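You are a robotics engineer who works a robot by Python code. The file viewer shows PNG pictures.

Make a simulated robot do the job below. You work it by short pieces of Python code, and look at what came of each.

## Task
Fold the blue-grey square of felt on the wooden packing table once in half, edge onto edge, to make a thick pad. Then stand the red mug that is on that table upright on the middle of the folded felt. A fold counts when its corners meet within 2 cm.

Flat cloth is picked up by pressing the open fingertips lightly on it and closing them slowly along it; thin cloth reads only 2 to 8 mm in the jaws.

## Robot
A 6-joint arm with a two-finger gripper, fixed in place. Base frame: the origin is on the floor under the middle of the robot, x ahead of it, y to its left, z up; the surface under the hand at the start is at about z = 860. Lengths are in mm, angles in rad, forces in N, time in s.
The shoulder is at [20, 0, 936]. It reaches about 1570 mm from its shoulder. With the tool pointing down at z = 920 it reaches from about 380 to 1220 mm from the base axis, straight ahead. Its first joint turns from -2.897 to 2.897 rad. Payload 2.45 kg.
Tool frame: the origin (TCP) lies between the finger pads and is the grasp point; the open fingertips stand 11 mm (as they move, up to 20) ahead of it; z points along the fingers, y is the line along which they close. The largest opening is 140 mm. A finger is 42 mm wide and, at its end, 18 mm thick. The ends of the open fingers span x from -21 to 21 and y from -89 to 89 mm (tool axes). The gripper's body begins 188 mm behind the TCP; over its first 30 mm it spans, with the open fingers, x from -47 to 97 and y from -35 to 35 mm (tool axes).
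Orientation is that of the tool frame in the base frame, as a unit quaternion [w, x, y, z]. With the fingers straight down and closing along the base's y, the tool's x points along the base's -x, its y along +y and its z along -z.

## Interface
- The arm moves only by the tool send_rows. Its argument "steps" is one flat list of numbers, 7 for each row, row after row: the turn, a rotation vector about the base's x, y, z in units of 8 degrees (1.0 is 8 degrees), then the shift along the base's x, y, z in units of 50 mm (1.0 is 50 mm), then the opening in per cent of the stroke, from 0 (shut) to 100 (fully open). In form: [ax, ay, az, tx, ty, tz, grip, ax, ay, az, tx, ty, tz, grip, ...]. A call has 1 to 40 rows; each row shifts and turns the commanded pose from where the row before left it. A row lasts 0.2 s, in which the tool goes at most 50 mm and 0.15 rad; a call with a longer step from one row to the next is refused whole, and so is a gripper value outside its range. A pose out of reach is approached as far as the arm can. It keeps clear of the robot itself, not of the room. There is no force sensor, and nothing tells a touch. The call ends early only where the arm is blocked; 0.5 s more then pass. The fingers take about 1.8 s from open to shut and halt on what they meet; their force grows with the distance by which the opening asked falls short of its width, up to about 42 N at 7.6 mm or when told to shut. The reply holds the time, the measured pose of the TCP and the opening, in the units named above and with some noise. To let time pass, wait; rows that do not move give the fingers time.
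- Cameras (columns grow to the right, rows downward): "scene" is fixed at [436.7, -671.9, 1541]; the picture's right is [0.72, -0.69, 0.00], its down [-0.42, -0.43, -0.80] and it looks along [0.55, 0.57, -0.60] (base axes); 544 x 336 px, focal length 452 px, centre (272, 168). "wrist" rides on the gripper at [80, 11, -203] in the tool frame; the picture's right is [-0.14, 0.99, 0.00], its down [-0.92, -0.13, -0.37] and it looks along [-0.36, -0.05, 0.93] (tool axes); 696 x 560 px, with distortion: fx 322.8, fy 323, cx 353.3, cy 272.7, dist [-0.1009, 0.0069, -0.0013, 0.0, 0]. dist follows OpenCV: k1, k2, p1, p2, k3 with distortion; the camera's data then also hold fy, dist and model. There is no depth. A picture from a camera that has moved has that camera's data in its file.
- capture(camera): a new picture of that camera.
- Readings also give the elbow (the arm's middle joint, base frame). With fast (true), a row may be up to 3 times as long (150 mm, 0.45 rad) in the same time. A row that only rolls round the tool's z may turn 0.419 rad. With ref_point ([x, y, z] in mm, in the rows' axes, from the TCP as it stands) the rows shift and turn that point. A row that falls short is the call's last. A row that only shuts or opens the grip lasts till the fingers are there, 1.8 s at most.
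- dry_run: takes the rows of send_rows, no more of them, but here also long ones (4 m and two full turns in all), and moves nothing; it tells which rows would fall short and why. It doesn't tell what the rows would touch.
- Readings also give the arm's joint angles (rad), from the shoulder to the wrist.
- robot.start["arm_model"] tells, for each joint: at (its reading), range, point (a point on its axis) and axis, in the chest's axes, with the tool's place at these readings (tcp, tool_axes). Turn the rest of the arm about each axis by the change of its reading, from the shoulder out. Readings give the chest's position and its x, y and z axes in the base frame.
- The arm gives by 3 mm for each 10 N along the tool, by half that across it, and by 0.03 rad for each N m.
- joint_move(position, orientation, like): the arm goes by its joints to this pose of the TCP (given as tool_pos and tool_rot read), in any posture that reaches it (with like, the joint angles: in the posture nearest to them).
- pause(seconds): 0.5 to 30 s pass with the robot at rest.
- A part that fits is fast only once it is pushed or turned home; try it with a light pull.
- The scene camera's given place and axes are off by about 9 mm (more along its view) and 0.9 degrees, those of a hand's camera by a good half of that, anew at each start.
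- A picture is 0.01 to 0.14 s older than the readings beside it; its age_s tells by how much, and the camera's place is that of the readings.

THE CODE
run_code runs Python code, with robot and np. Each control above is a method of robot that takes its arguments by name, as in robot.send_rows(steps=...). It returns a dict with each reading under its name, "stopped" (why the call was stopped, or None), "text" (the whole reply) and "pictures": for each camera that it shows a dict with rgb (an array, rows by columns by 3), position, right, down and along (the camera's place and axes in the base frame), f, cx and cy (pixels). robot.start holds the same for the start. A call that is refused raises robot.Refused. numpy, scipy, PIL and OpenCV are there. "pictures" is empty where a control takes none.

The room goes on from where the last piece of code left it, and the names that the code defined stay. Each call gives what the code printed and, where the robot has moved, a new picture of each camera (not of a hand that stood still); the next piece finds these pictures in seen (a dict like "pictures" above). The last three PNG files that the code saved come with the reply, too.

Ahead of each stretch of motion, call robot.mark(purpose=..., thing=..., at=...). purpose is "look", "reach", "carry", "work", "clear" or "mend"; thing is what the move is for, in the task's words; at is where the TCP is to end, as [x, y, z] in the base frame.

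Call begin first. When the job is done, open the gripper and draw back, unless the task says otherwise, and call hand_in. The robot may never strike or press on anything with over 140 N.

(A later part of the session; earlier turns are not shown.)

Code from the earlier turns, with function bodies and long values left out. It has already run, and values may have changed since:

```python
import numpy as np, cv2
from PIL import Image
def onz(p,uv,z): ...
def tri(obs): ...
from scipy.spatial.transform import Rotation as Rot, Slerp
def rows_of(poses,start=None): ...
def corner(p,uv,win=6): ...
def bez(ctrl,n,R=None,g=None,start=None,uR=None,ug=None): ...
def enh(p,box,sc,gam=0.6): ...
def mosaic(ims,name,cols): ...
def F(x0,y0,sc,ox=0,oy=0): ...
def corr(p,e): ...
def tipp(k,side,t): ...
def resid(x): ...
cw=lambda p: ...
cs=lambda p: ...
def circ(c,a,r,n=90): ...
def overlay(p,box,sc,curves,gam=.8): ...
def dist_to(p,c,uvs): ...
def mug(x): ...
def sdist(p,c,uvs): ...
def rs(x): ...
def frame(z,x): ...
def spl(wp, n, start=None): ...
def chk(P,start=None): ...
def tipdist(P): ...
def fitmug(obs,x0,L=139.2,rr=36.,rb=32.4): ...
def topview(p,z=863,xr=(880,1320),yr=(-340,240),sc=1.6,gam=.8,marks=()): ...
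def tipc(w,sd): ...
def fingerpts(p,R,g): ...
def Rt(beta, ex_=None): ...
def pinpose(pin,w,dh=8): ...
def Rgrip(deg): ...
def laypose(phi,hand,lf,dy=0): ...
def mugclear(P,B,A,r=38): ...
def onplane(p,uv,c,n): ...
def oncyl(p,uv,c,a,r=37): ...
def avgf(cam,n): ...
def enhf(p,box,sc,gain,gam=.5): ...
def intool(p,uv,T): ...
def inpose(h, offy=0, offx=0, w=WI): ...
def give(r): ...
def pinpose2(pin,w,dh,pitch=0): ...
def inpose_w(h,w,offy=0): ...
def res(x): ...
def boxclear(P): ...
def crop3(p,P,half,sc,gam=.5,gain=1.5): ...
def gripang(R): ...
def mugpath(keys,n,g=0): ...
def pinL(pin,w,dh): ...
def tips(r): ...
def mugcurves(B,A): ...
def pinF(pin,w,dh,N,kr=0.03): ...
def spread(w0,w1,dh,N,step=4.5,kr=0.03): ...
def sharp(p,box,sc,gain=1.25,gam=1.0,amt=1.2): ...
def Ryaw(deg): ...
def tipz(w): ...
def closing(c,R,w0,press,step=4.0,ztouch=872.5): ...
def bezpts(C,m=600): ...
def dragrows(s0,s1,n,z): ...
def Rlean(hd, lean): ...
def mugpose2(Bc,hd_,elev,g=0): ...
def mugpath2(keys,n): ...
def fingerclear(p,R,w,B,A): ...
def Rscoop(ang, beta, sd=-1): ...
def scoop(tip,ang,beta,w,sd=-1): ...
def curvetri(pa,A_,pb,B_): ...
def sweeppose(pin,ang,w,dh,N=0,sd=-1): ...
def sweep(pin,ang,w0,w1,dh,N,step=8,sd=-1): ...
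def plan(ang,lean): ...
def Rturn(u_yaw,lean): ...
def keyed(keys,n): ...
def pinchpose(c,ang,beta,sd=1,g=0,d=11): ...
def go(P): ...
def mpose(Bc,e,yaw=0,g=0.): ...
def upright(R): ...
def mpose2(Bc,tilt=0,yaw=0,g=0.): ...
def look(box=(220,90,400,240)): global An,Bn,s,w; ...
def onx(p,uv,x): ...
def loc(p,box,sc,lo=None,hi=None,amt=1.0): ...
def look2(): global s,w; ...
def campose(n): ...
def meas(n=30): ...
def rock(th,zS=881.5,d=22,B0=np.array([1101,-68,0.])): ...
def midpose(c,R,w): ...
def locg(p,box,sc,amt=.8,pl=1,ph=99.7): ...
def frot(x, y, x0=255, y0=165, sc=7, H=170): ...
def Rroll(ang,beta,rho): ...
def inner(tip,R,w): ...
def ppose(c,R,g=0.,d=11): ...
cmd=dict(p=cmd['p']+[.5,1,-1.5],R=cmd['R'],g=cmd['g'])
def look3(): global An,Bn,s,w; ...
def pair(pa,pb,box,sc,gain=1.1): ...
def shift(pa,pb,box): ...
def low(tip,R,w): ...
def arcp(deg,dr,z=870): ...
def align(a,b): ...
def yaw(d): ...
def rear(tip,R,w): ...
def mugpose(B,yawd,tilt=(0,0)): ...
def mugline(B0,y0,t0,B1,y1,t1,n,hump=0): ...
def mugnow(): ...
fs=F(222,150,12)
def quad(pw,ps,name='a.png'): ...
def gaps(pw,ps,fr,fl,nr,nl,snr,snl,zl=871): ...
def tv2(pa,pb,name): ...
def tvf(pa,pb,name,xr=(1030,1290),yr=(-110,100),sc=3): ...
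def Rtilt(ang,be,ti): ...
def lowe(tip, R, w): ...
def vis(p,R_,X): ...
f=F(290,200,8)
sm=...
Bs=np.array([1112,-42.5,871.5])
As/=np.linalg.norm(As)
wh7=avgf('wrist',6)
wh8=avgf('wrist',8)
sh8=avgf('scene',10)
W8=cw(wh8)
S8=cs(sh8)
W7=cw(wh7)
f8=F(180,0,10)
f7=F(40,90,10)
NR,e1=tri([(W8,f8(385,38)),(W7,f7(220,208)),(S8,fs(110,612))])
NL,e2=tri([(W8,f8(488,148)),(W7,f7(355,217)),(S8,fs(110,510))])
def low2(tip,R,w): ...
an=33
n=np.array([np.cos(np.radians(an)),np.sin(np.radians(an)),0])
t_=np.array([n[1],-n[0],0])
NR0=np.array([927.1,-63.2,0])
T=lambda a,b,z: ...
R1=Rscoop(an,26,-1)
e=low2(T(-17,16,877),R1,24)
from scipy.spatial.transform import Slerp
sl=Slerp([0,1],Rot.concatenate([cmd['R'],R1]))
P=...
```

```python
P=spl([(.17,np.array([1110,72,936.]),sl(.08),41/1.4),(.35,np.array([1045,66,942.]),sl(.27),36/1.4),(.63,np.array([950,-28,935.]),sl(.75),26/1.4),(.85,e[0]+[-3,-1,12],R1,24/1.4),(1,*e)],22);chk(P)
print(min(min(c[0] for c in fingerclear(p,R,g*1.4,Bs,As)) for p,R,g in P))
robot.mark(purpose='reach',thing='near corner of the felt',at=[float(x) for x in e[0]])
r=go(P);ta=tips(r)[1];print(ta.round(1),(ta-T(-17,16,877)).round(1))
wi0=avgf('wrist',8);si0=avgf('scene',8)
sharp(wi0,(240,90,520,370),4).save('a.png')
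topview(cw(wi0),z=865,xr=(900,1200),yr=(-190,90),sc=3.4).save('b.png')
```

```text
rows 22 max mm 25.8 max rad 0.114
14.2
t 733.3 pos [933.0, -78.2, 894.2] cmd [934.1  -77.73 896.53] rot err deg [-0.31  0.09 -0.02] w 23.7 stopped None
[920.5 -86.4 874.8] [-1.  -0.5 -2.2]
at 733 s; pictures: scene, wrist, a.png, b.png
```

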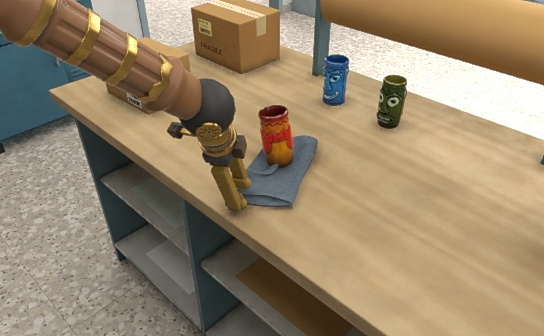

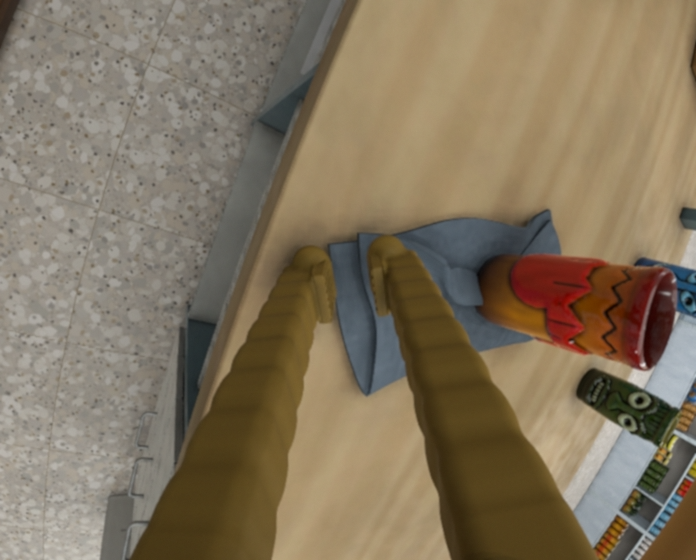

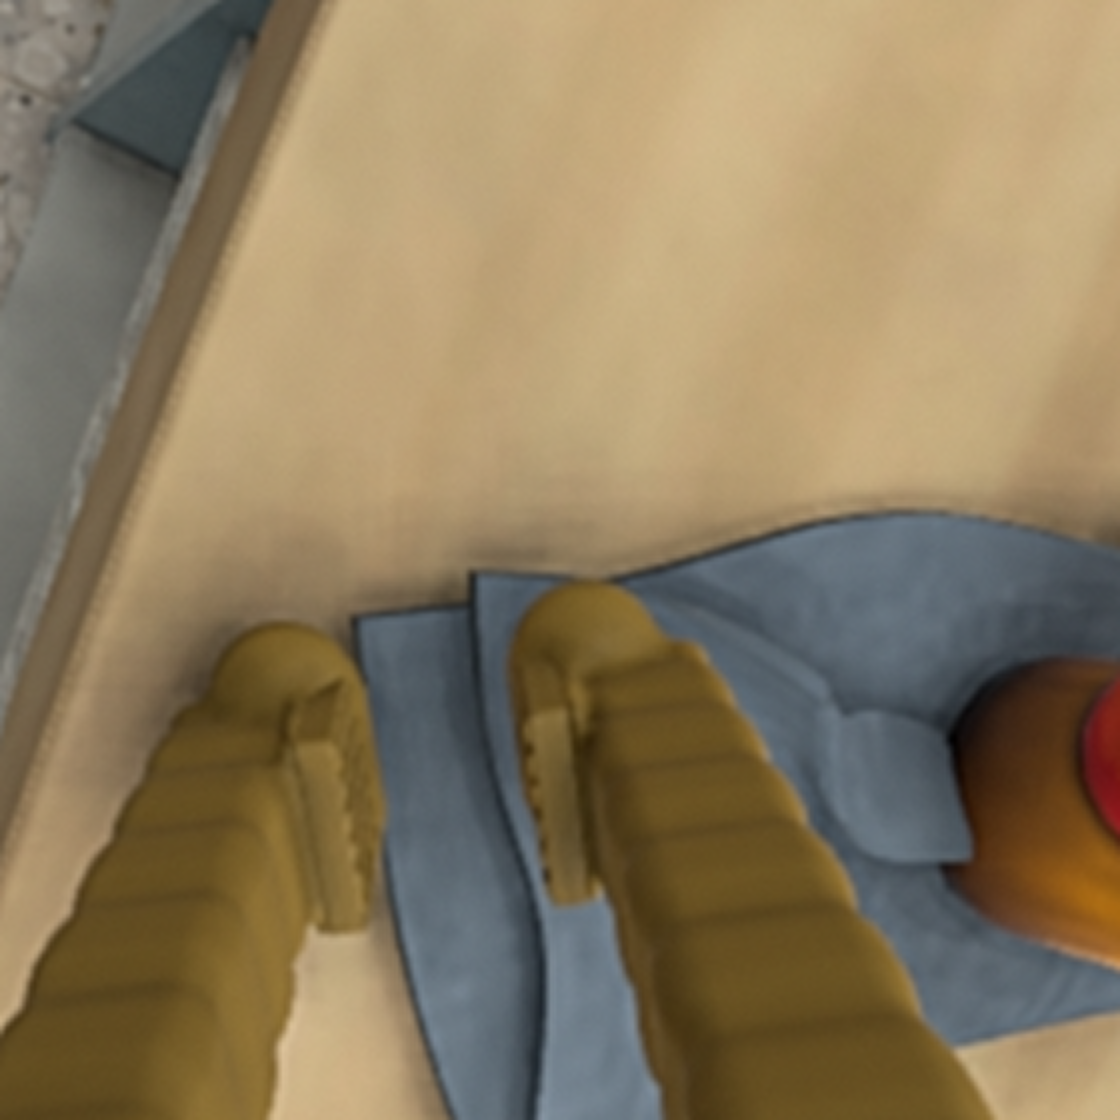

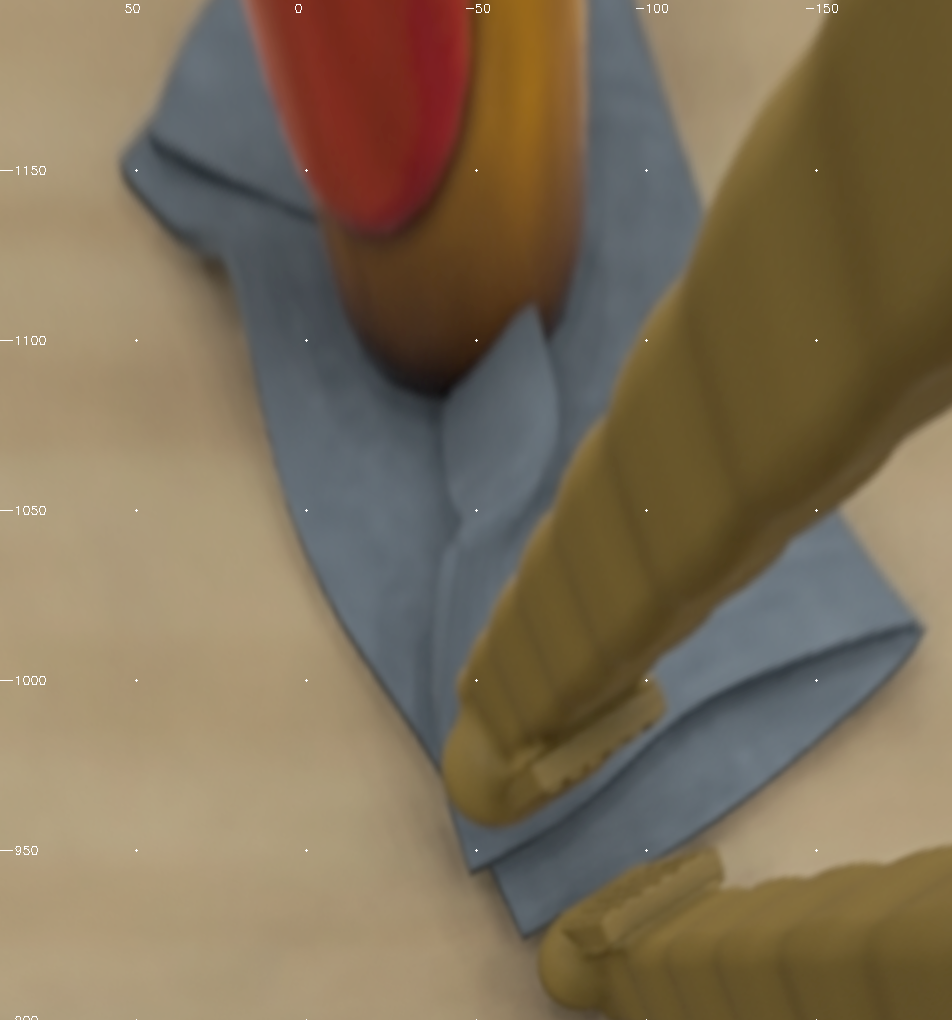

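```python
Wi=cw(wi0);g=F(240,90,4)
NR,e1=tri([(W8,f8(385,38)),(W7,f7(220,208)),(S8,fs(110,612)),(Wi,g(354,617))]);NL,e2=tri([(W8,f8(488,148)),(W7,f7(355,217)),(S8,fs(110,510)),(Wi,g(471,572))])
print(NR.round(1),np.round(e1,1),NL.round(1),np.round(e2,1),(NL-NR).round(1),np.linalg.norm(NL-NR))
print(onz(Wi,g(354,617),864.5).round(1),[onz(Wi,g(471,572),z).round(1) for z in (868,872,876)])
loc(wi0,(505,195,575,265),13).save('a.png')
```

```text
[926.2 -63.8 864.5] [1.5 1.4 1.5 1.7] [941.6 -48.2 871.3] [1.1 1.5 1.5 1.8] [15.4 15.6  6.8] 22.930933718406965
[924.3 -63.7 864.5] [array([941.3, -48.3, 868. ]), array([939.2, -48.4, 872. ]), array([937. , -48.4, 876. ])]
at 733 s; pictures: a.png
```

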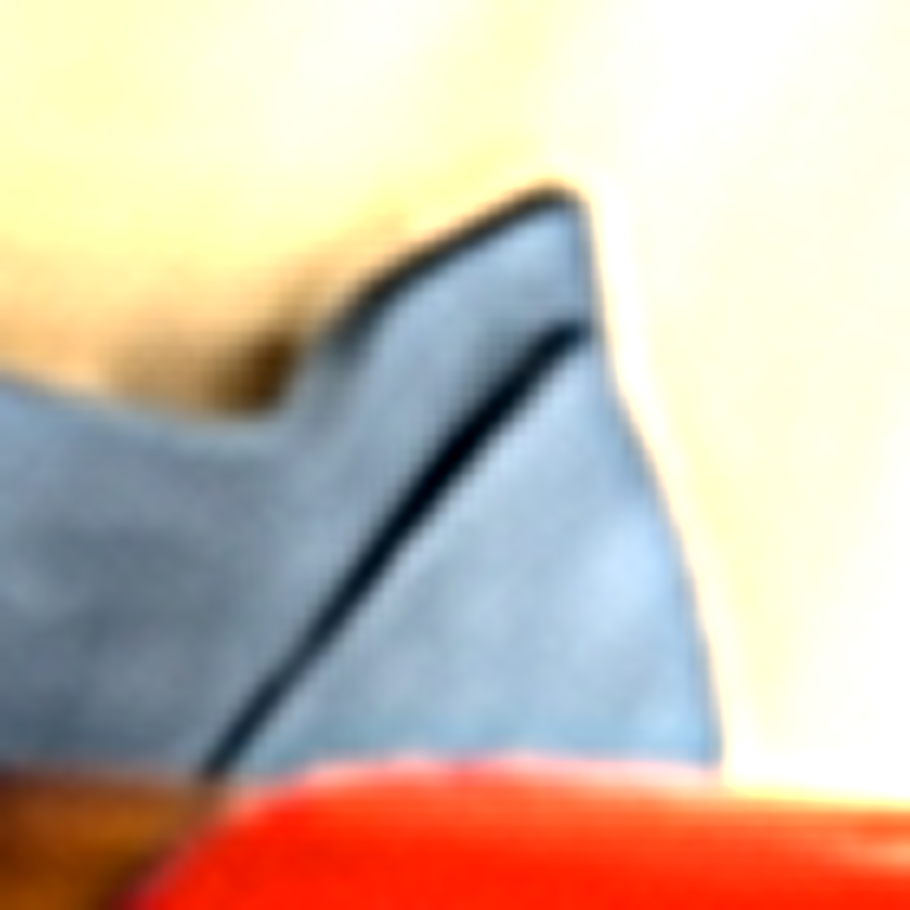

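```python
h=F(505,195,13)
print('FR',tri([(W8,f(760,518)),(Wi,h(565,188))]),'FL',tri([(W8,f(634,518)),(Wi,h(590,325))]))
robot.mark(purpose='work',thing='near corner of the felt',at=[float(x) for x in low2(T(1,13,872.5),R1,24)[0]])
r=go(spl([(1,*low2(T(-12.5,15.5,872.8),R1,24))],4));ta=tips(r)[1];print(ta.round(1))
zc=872.8-np.clip(ta[2]-870.5,-1.2,1.5);print(zc)
r=go(spl([(.25,*low2(T(-10.5,15,zc),R1,24)),(1,*low2(T(1,13,zc),R1,24))],8));ta=tips(r)[1];print(ta.round(1),((ta-NR0)@n).round(1))
wi1=avgf('wrist',8)
def tvn(pa,pb,name,xr=(900,1180),yr=(-130,80),sc=3.2):
    ims=[topview(cw(p),z=866,xr=xr,yr=yr,sc=sc) for p in (pa,pb)]
    im=Image.new('RGB',(sum(i.width for i in ims),ims[0].height));x=0
    for i in ims: im.paste(i,(x,0));x+=i.width
    im.save(name)
tvn(wi0,wi1,'a.png')
sharp(wi1,(280,180,460,360),5).save('b.png')
```

```text
FR (array([1156.32,   56.77,  860.39]), [np.float64(0.15441284524573912), np.float64(0.15441284524547633)]) FL (array([1154.08,   45.28,  868.44]), [np.float64(0.5144625474134237), np.float64(0.5144625474134289)])
t 734.3 pos [937.8, -75.9, 891.0] cmd [937.6  -74.86 892.33] rot err deg [-0.31  0.09 -0.02] w 23.7 stopped None
[925.3 -84.1 871.6]
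871.701278767311
t 736.0 pos [947.5, -66.6, 888.6] cmd [947.56 -65.41 891.23] rot err deg [-0.31  0.09 -0.02] w 23.7 stopped None
[935.  -74.8 869.2] 0.4
at 736 s; pictures: scene, wrist, a.png, b.png
```

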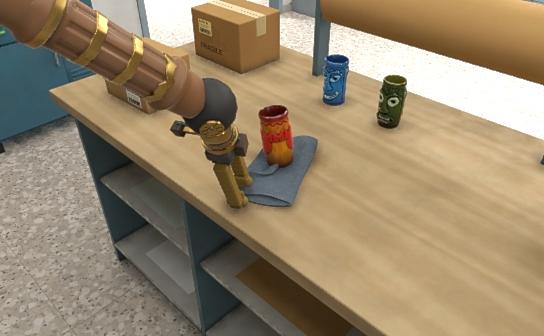

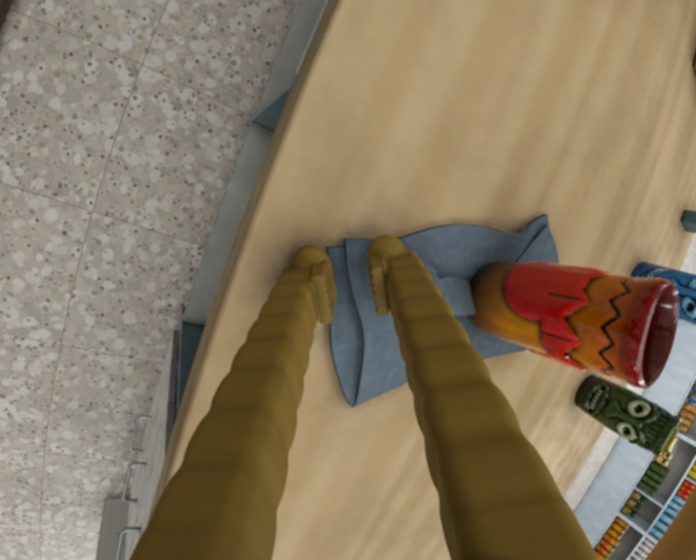

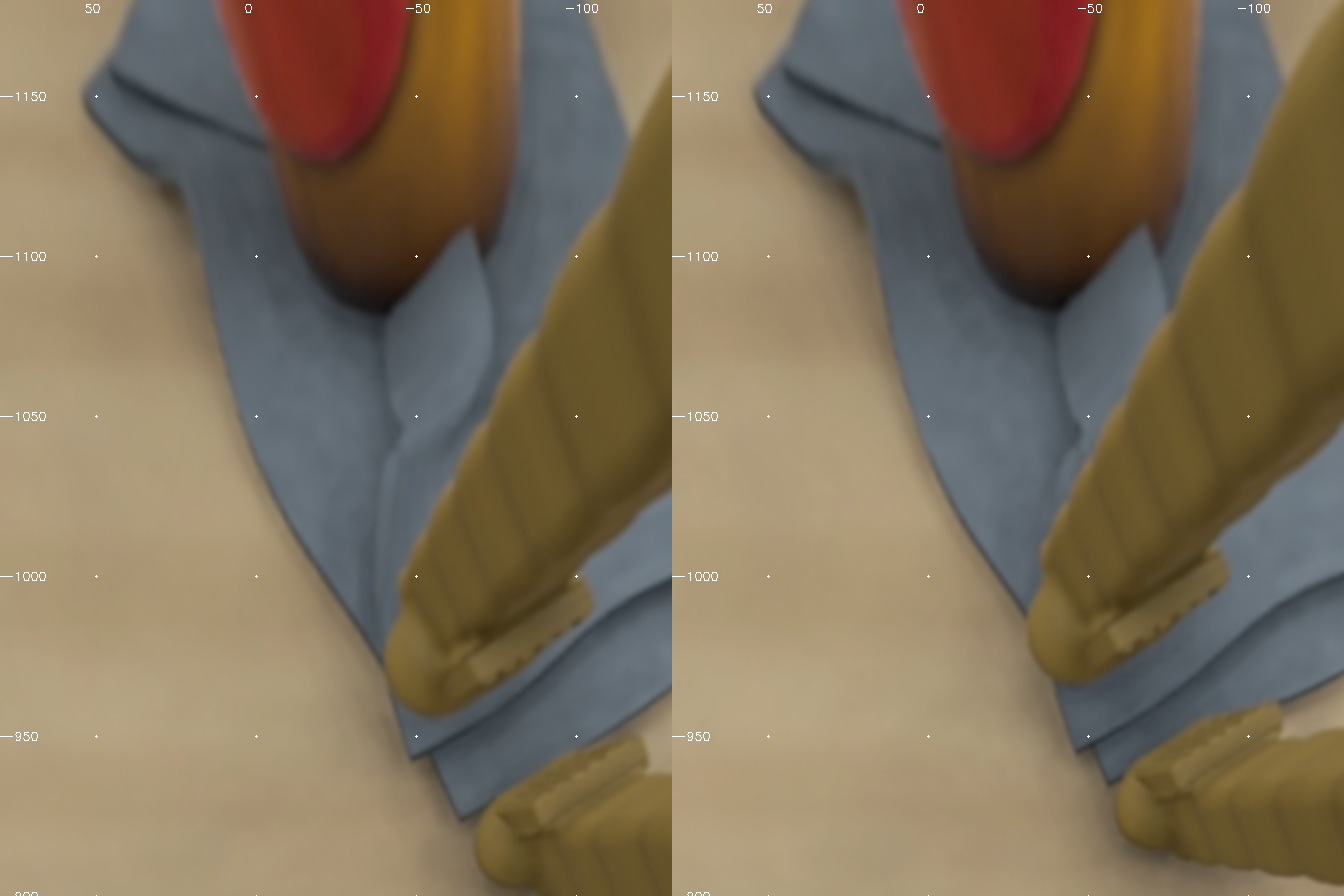

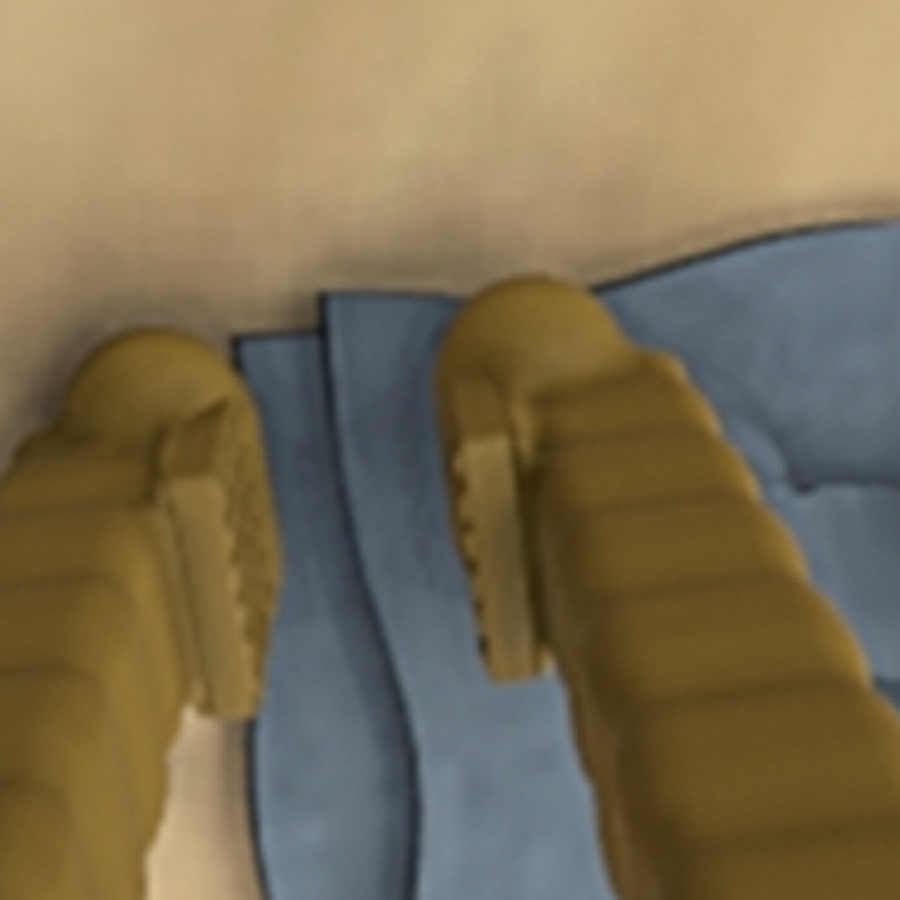

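```python
P=[];N=12;zc2=zc+.6
for i in range(1,N+1):
    s=i/N
    be=26-17*sm((s-.2)/.8);wn=24-19*sm((s-.15)/.7);wc=24-19*sm((s-.05)/.7);u=sm(s/.5)
    p,R_,g_=low2(T(1+4*u,13-2.5*u,zc+.6*min(1,s*4)),Rscoop(an,be,-1),wn);P.append((p,R_,wc/1.4))
chk(P)
robot.mark(purpose='work',thing='near corner of the felt',at=[float(x) for x in P[-1][0]])
r=go(P);print([t.round(1) for t in tips(r)],[ (cmd['p']+cmd['R'].apply(tipc(5,s))).round(1) for s in (1,-1)],[((t-NR0)@n).round(1) for t in tips(r)])
wi2=avgf('wrist',8)
tvn(wi1,wi2,'a.png')
sharp(wi2,(280,180,460,360),5).save('b.png')
```

```text
rows 12 max mm 1.4 max rad 0.046
t 738.8 pos [946.9, -63.5, 885.1] cmd [945.95 -63.48 884.89] rot err deg [-0.61 -0.15  0.17] w 4.2 stopped None
[array([958.3, -56.1, 876.3]), array([938.3, -69.3, 872.6])] [array([957.7, -55.8, 876.2]), array([937. , -69.3, 872.3])] [np.float64(30.0), np.float64(6.1)]
at 739 s; pictures: scene, wrist, a.png, b.png
```

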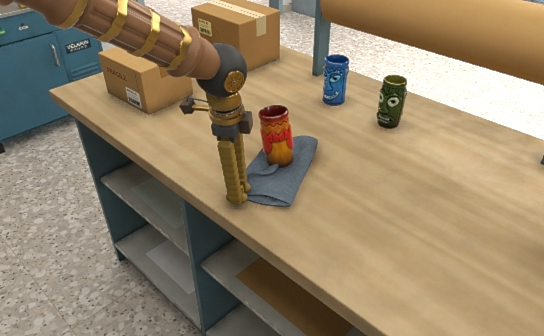

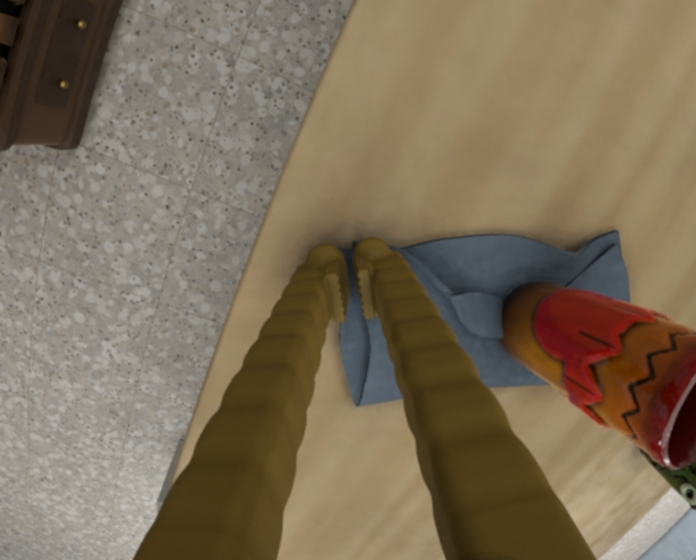

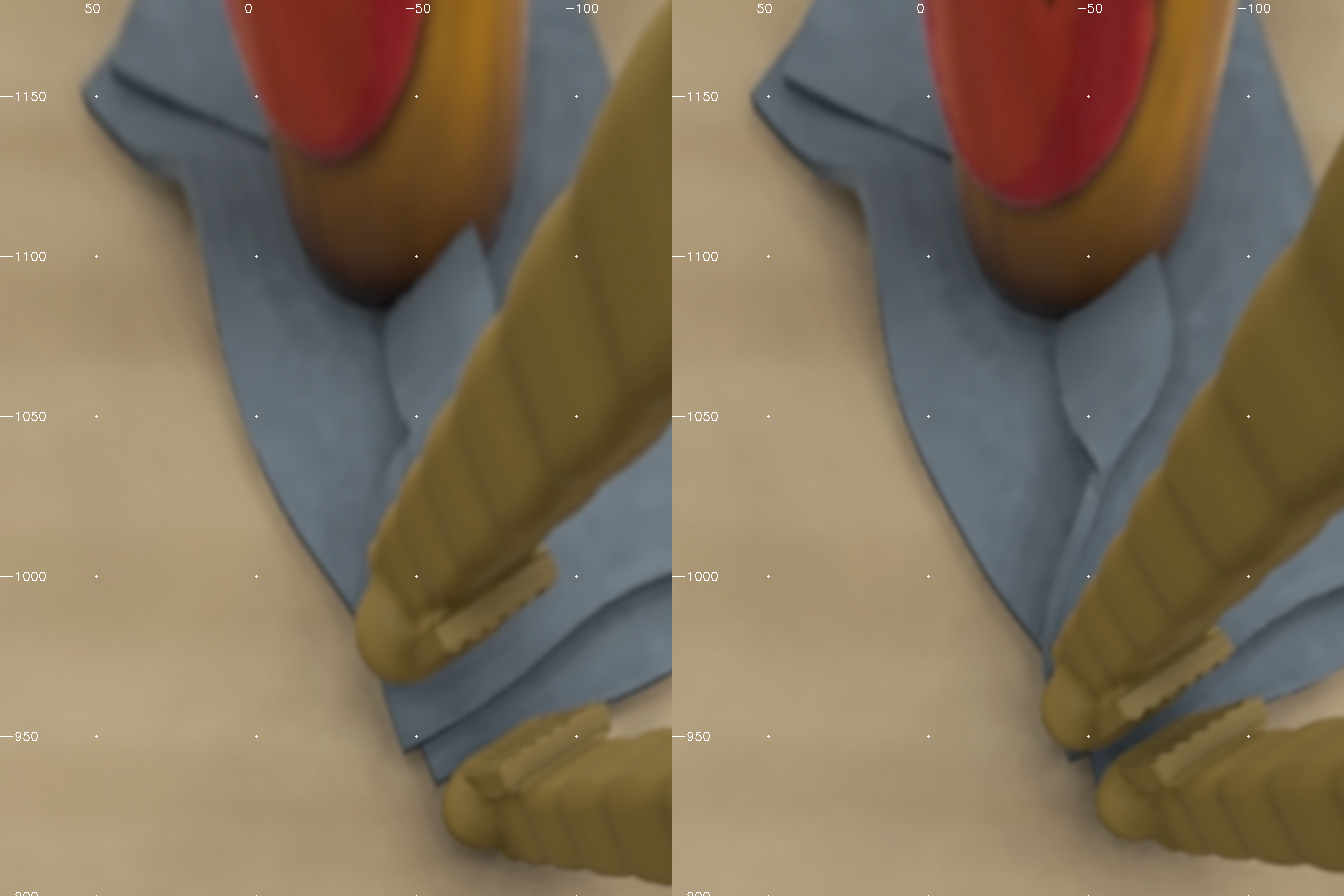

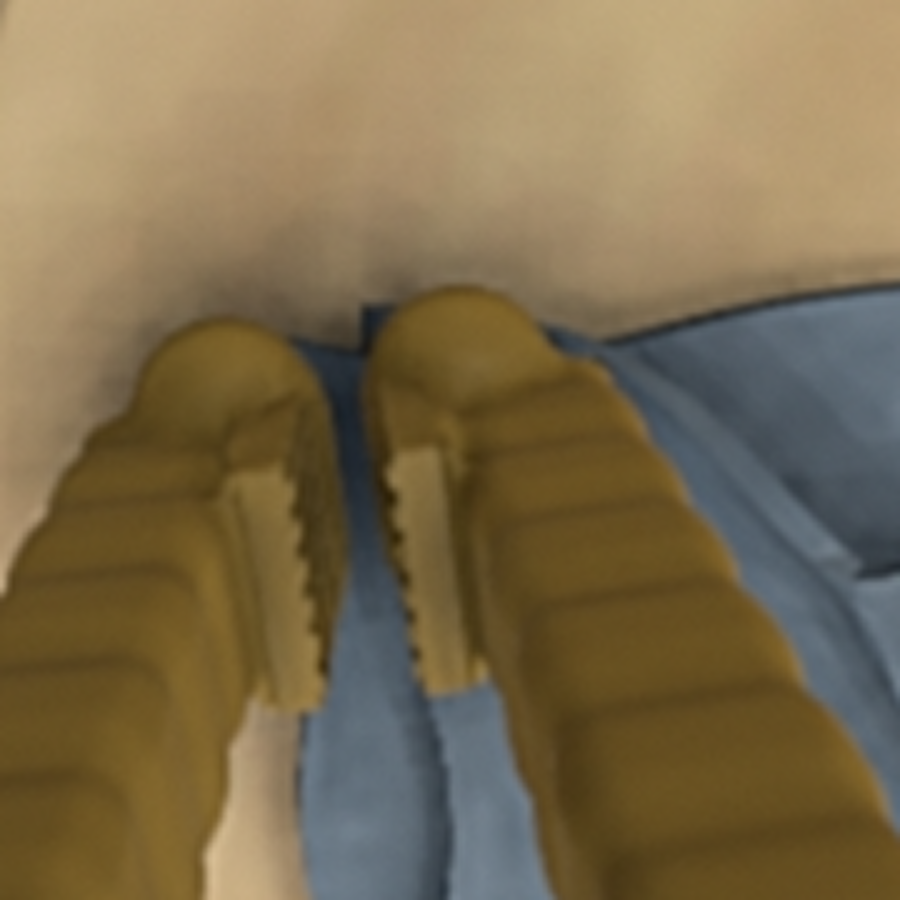

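```python
R9=Rscoop(an,8.5,-1)
e0=low2(T(-5,11.5,zc+.5),R9,5)
robot.mark(purpose='work',thing='near corner of the felt',at=[float(x) for x in e0[0]])
r=go(spl([(1,*e0)],8));print([t.round(1) for t in tips(r)],[((t-NR0)@n).round(1) for t in tips(r)])
wi3=avgf('wrist',8);si3=avgf('scene',8)
tvn(wi2,wi3,'a.png')
sharp(wi3,(280,180,460,360),5).save('b.png')
print(shift(si0,si3,(275,112,295,140)))
```

```text
t 740.8 pos [940.2, -71.3, 885.8] cmd [938.2  -69.7  884.69] rot err deg [-0.06 -0.07  0.21] w 4.2 stopped None
[array([951.6, -63.9, 877. ]), array([931.5, -77. , 873.4])] [np.float64(20.1), np.float64(-3.8)]
(array([-0.02, -0.17], dtype=float32), 0.9890030376704011)
at 741 s; pictures: scene, wrist, a.png, b.png
```

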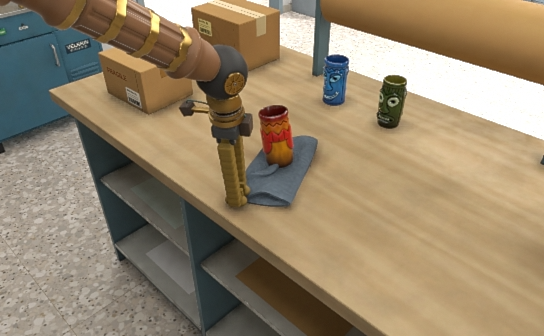

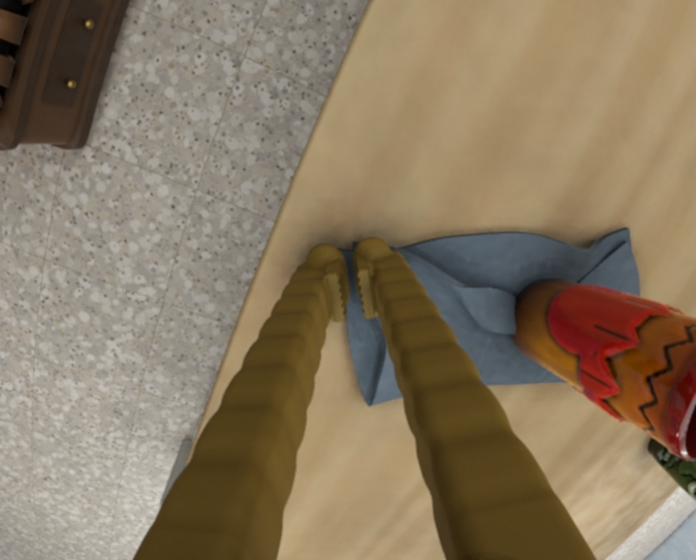

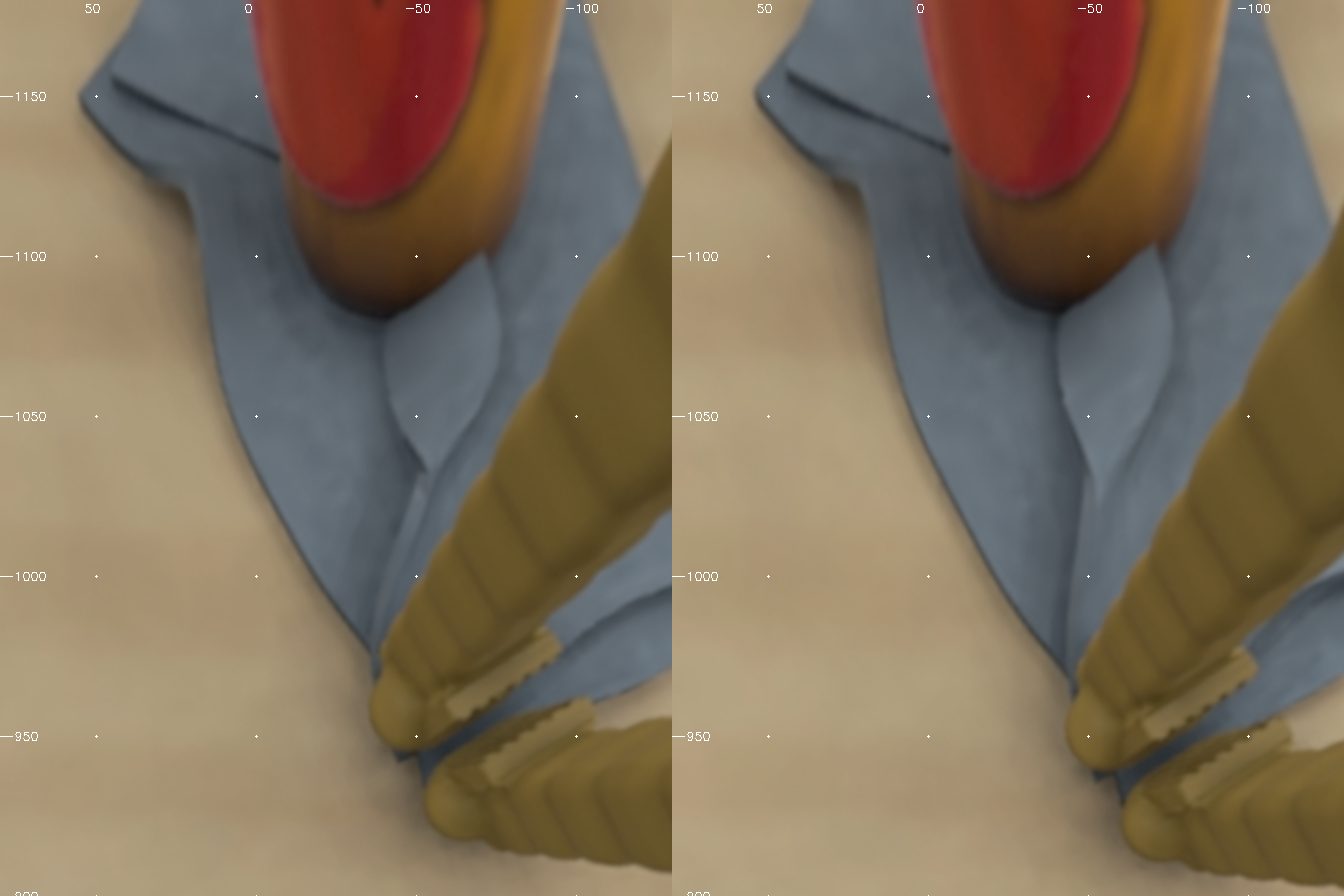

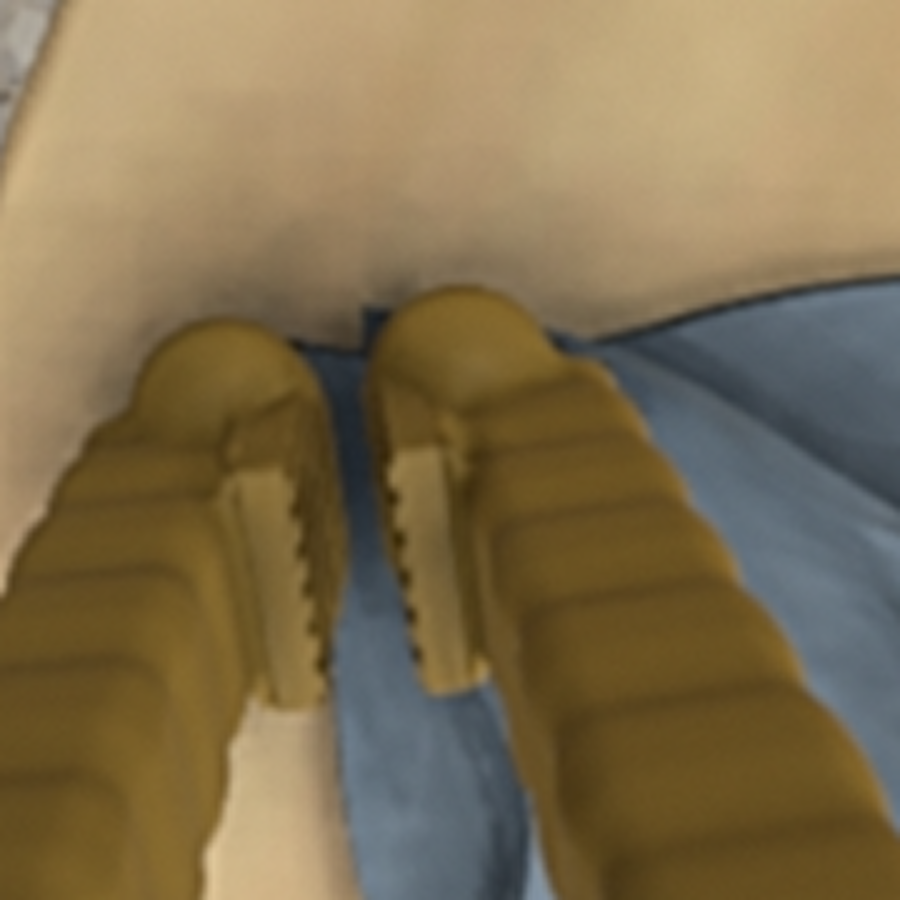

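```python
e0=low2(T(-8.5,12.5,zc+.5),R9,5)
robot.mark(purpose='work',thing='near corner of the felt',at=[float(x) for x in e0[0]])
r=go(spl([(1,*e0)],4));print([t.round(1) for t in tips(r)],[((t-NR0)@n).round(1) for t in tips(r)])
e=low2(T(-22,22,896),Rscoop(an,20,-1),40)
robot.mark(purpose='clear',thing='near corner of the felt',at=[float(x) for x in e[0]])
P=spl([(.4,*low2(T(-8.5,12.5,883),R9,6)),(1,*e)],13);chk(P)
r=go(P);robot.pause(seconds=1.5)
wi4=avgf('wrist',8);si4=avgf('scene',8)
tvn(wi0,wi4,'a.png')
sharp(wi4,(280,180,460,360),5).save('b.png')
print(shift(si0,si4,(275,112,295,140)))
```

```text
t 741.8 pos [936.2, -71.3, 883.9] cmd [935.81 -72.45 884.69] rot err deg [-0.21 -0.11  0.2 ] w 5.0 stopped None
[array([947.9, -63.7, 875.1]), array([927.2, -77.2, 871.4])] [np.float64(17.2), np.float64(-7.6)]
rows 13 max mm 4.0 max rad 0.038
t 745.3 pos [941.0, -81.1, 914.2] cmd [941.17 -80.3  916.44] rot err deg [-0.18  0.06  0.1 ] w 42.8 stopped None
(array([0.01, 0.02], dtype=float32), 0.9979779875107145)
at 747 s; pictures: scene, wrist, a.png, b.png
```

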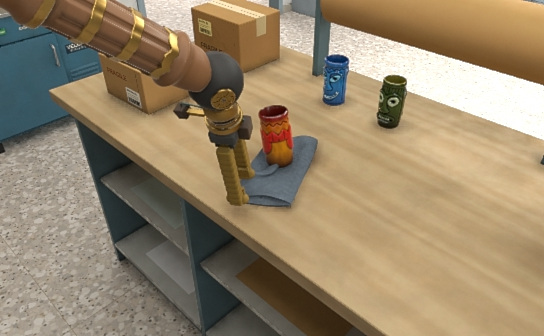

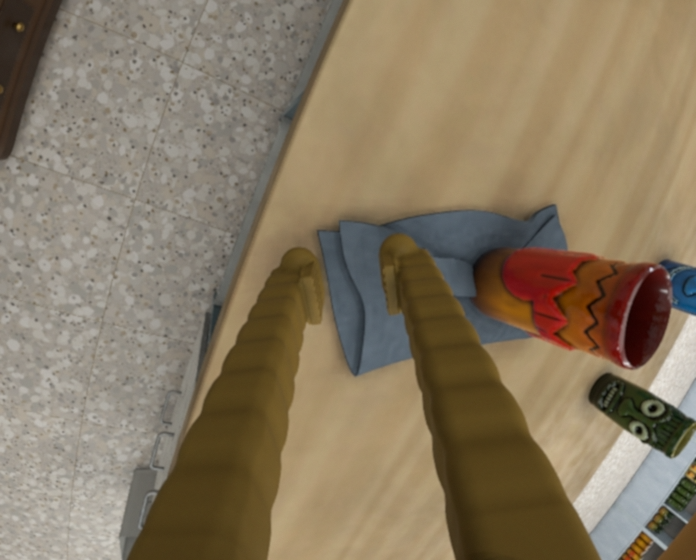

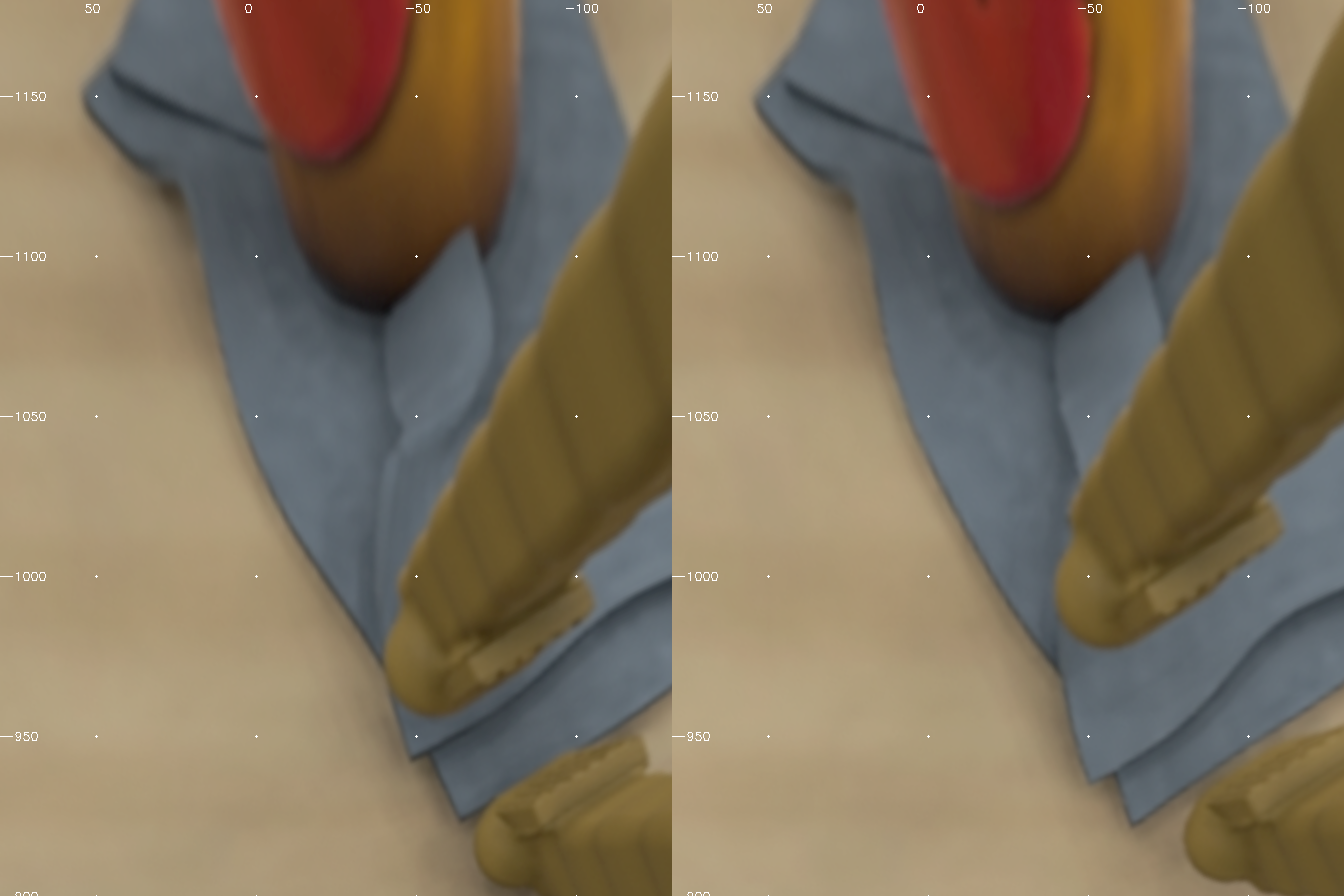

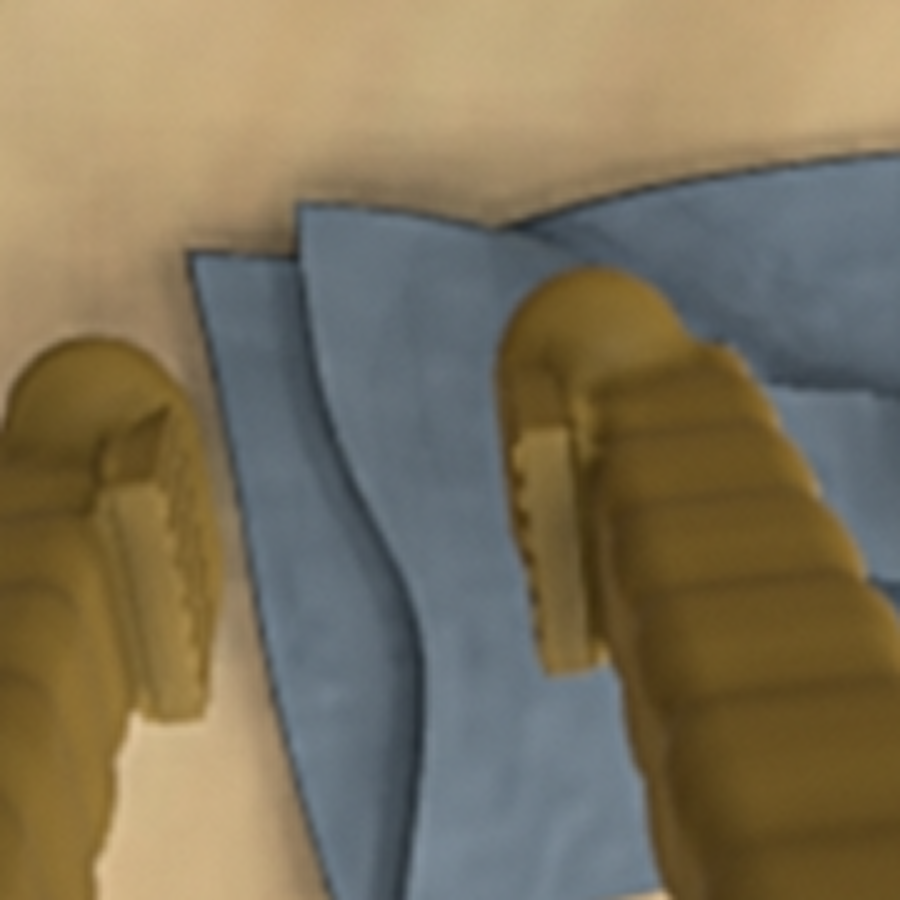

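```python
Wj=cw(wi4);g=F(280,180,5)
a=onz(Wj,g(188,251),864.5);print('NR',a.round(1))
for z in (867,869,871): b=onz(Wj,g(297,203),z);print(b.round(1),(b-a).round(1),np.linalg.norm(b-a).round(1))
```

```text
NR [922.3 -63.5 864.5]
[934.7 -50.3 867. ] [12.4 13.2  2.5] 18.3
[934.  -50.3 869. ] [11.7 13.3  4.5] 18.3
[933.3 -50.2 871. ] [11.  13.3  6.5] 18.5
at 747 s; pictures: none, as the robot has not moved
```

```python
R1=Rscoop(an,26,-1)
robot.mark(purpose='reach',thing='near corner of the felt',at=[float(x) for x in low2(T(-17,17,873),R1,24)[0]])
P=spl([(.6,*low2(T(-20,18,881),R1,24)),(1,*low2(T(-17,17.5,872.9),R1,24))],9);chk(P)
r=go(P);ta=tips(r)[1];print(ta.round(1),((ta-NR0)@n).round(1))
zc=872.9-np.clip(ta[2]-870.6,-1.,.8)*.7;print(zc)
robot.mark(purpose='work',thing='near corner of the felt',at=[float(x) for x in low2(T(1.5,12,zc),R1,24)[0]])
r=go(spl([(.25,*low2(T(-14,17,zc),R1,24)),(1,*low2(T(1.5,11.5,zc),R1,24))],10));ta=tips(r)[1];print(ta.round(1),((ta-NR0)@n).round(1))
wi5=avgf('wrist',8)
tvn(wi4,wi5,'a.png')
sharp(wi5,(280,180,460,360),5).save('b.png')
```

```text
rows 9 max mm 4.5 max rad 0.029
t 748.9 pos [937.0, -79.2, 891.4] cmd [934.91 -78.99 892.43] rot err deg [-0.06  0.08  0.03] w 24.1 stopped None
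[924.4 -87.4 871.9] -15.4
872.34
t 751.3 pos [946.6, -63.5, 890.1] cmd [947.16 -63.88 891.87] rot err deg [-0.06  0.08  0.03] w 24.1 stopped None
[934.  -71.7 870.6] 1.2
at 751 s; pictures: scene, wrist, a.png, b.png
```

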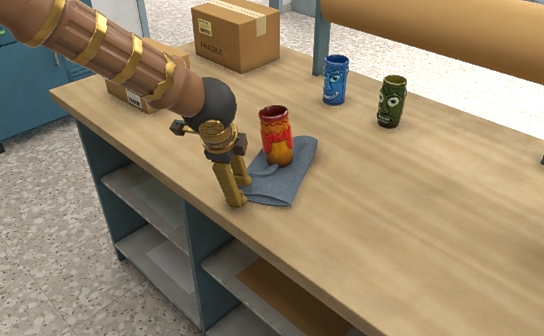

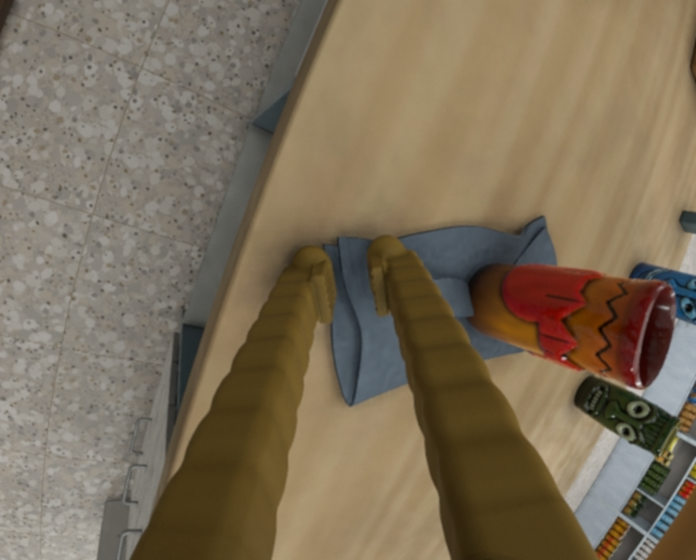

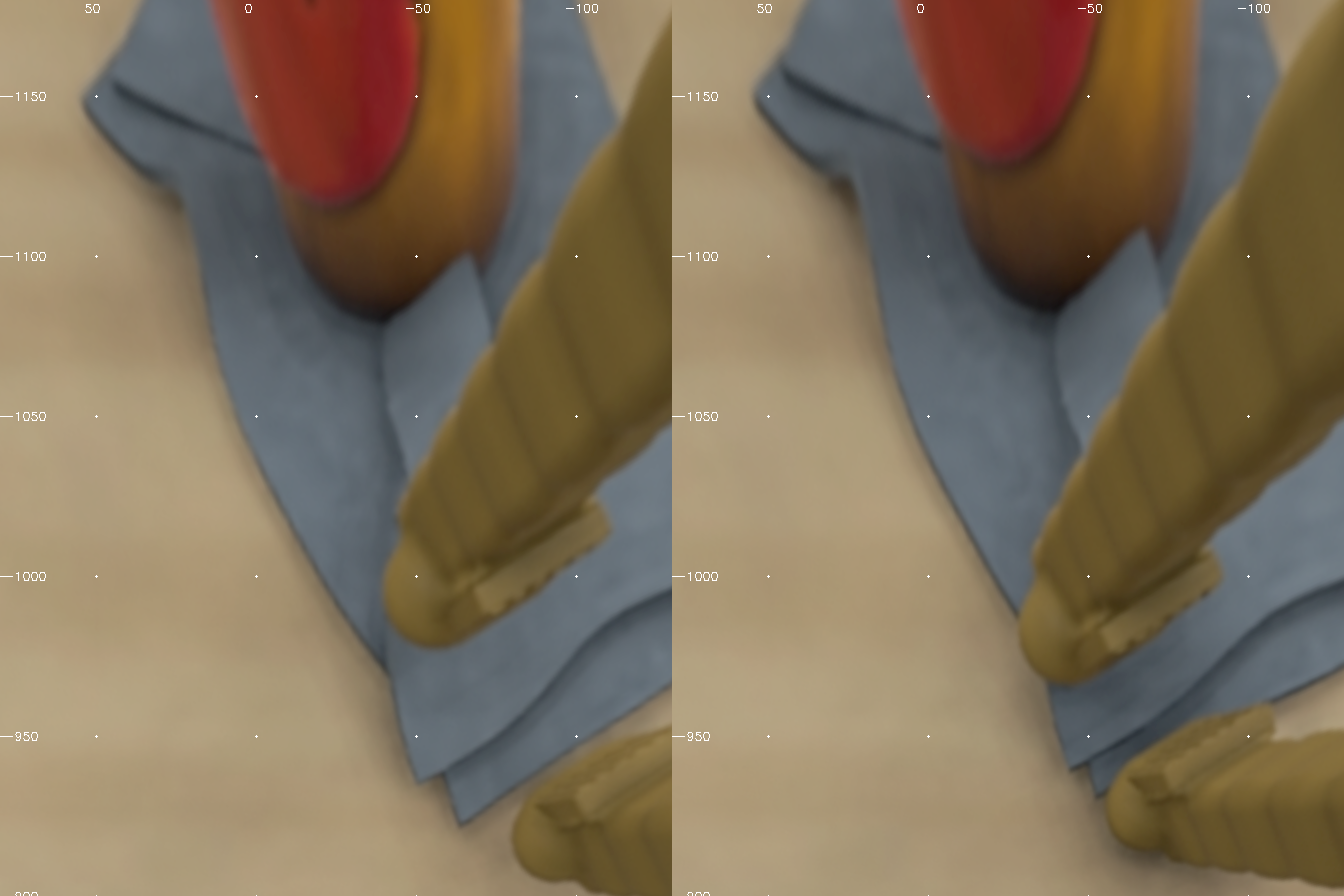

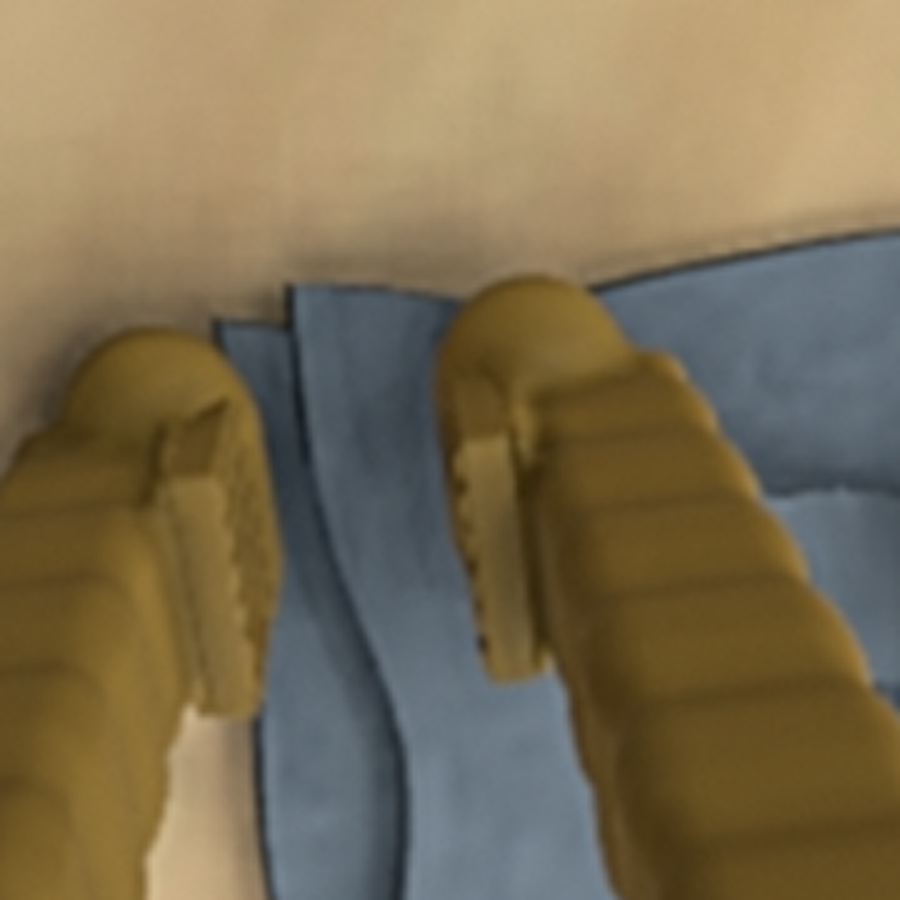

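```python
P=[];N=12
for i in range(1,N+1):
    s=i/N
    be=26-13*sm((s-.3)/.7);wn=24-20*sm((s-.2)/.65);wc=24-20*sm((s-.1)/.65);u=sm(s/.4)
    p,R_,g_=low2(T(1.5+4.5*u,11.5-1*u,zc-.5*u-1.2*sm((s-.75)/.25)),Rscoop(an,be,-1),wn);P.append((p,R_,wc/1.4))
chk(P)
robot.mark(purpose='work',thing='near corner of the felt',at=[float(x) for x in P[-1][0]])
r=go(P);print([t.round(1) for t in tips(r)],[ (cmd['p']+cmd['R'].apply(tipc(4,s))).round(1) for s in (1,-1)],[((t-NR0)@n).round(1) for t in tips(r)])
wi6=avgf('wrist',8)
tvn(wi5,wi6,'a.png')
sharp(wi6,(280,180,460,360),5).save('b.png')
```

```text
rows 12 max mm 1.6 max rad 0.04
t 754.3 pos [946.6, -64.6, 883.6] cmd [945.63 -63.69 883.8 ] rot err deg [-0.22 -0.03  0.13] w 3.9 stopped None
[array([958.4, -56.9, 875.8]), array([938.9, -69.7, 870.5])] [array([957.5, -56. , 876. ]), array([937.9, -68.7, 870.6])] [np.float64(29.6), np.float64(6.3)]
at 754 s; pictures: scene, wrist, a.png, b.png
```

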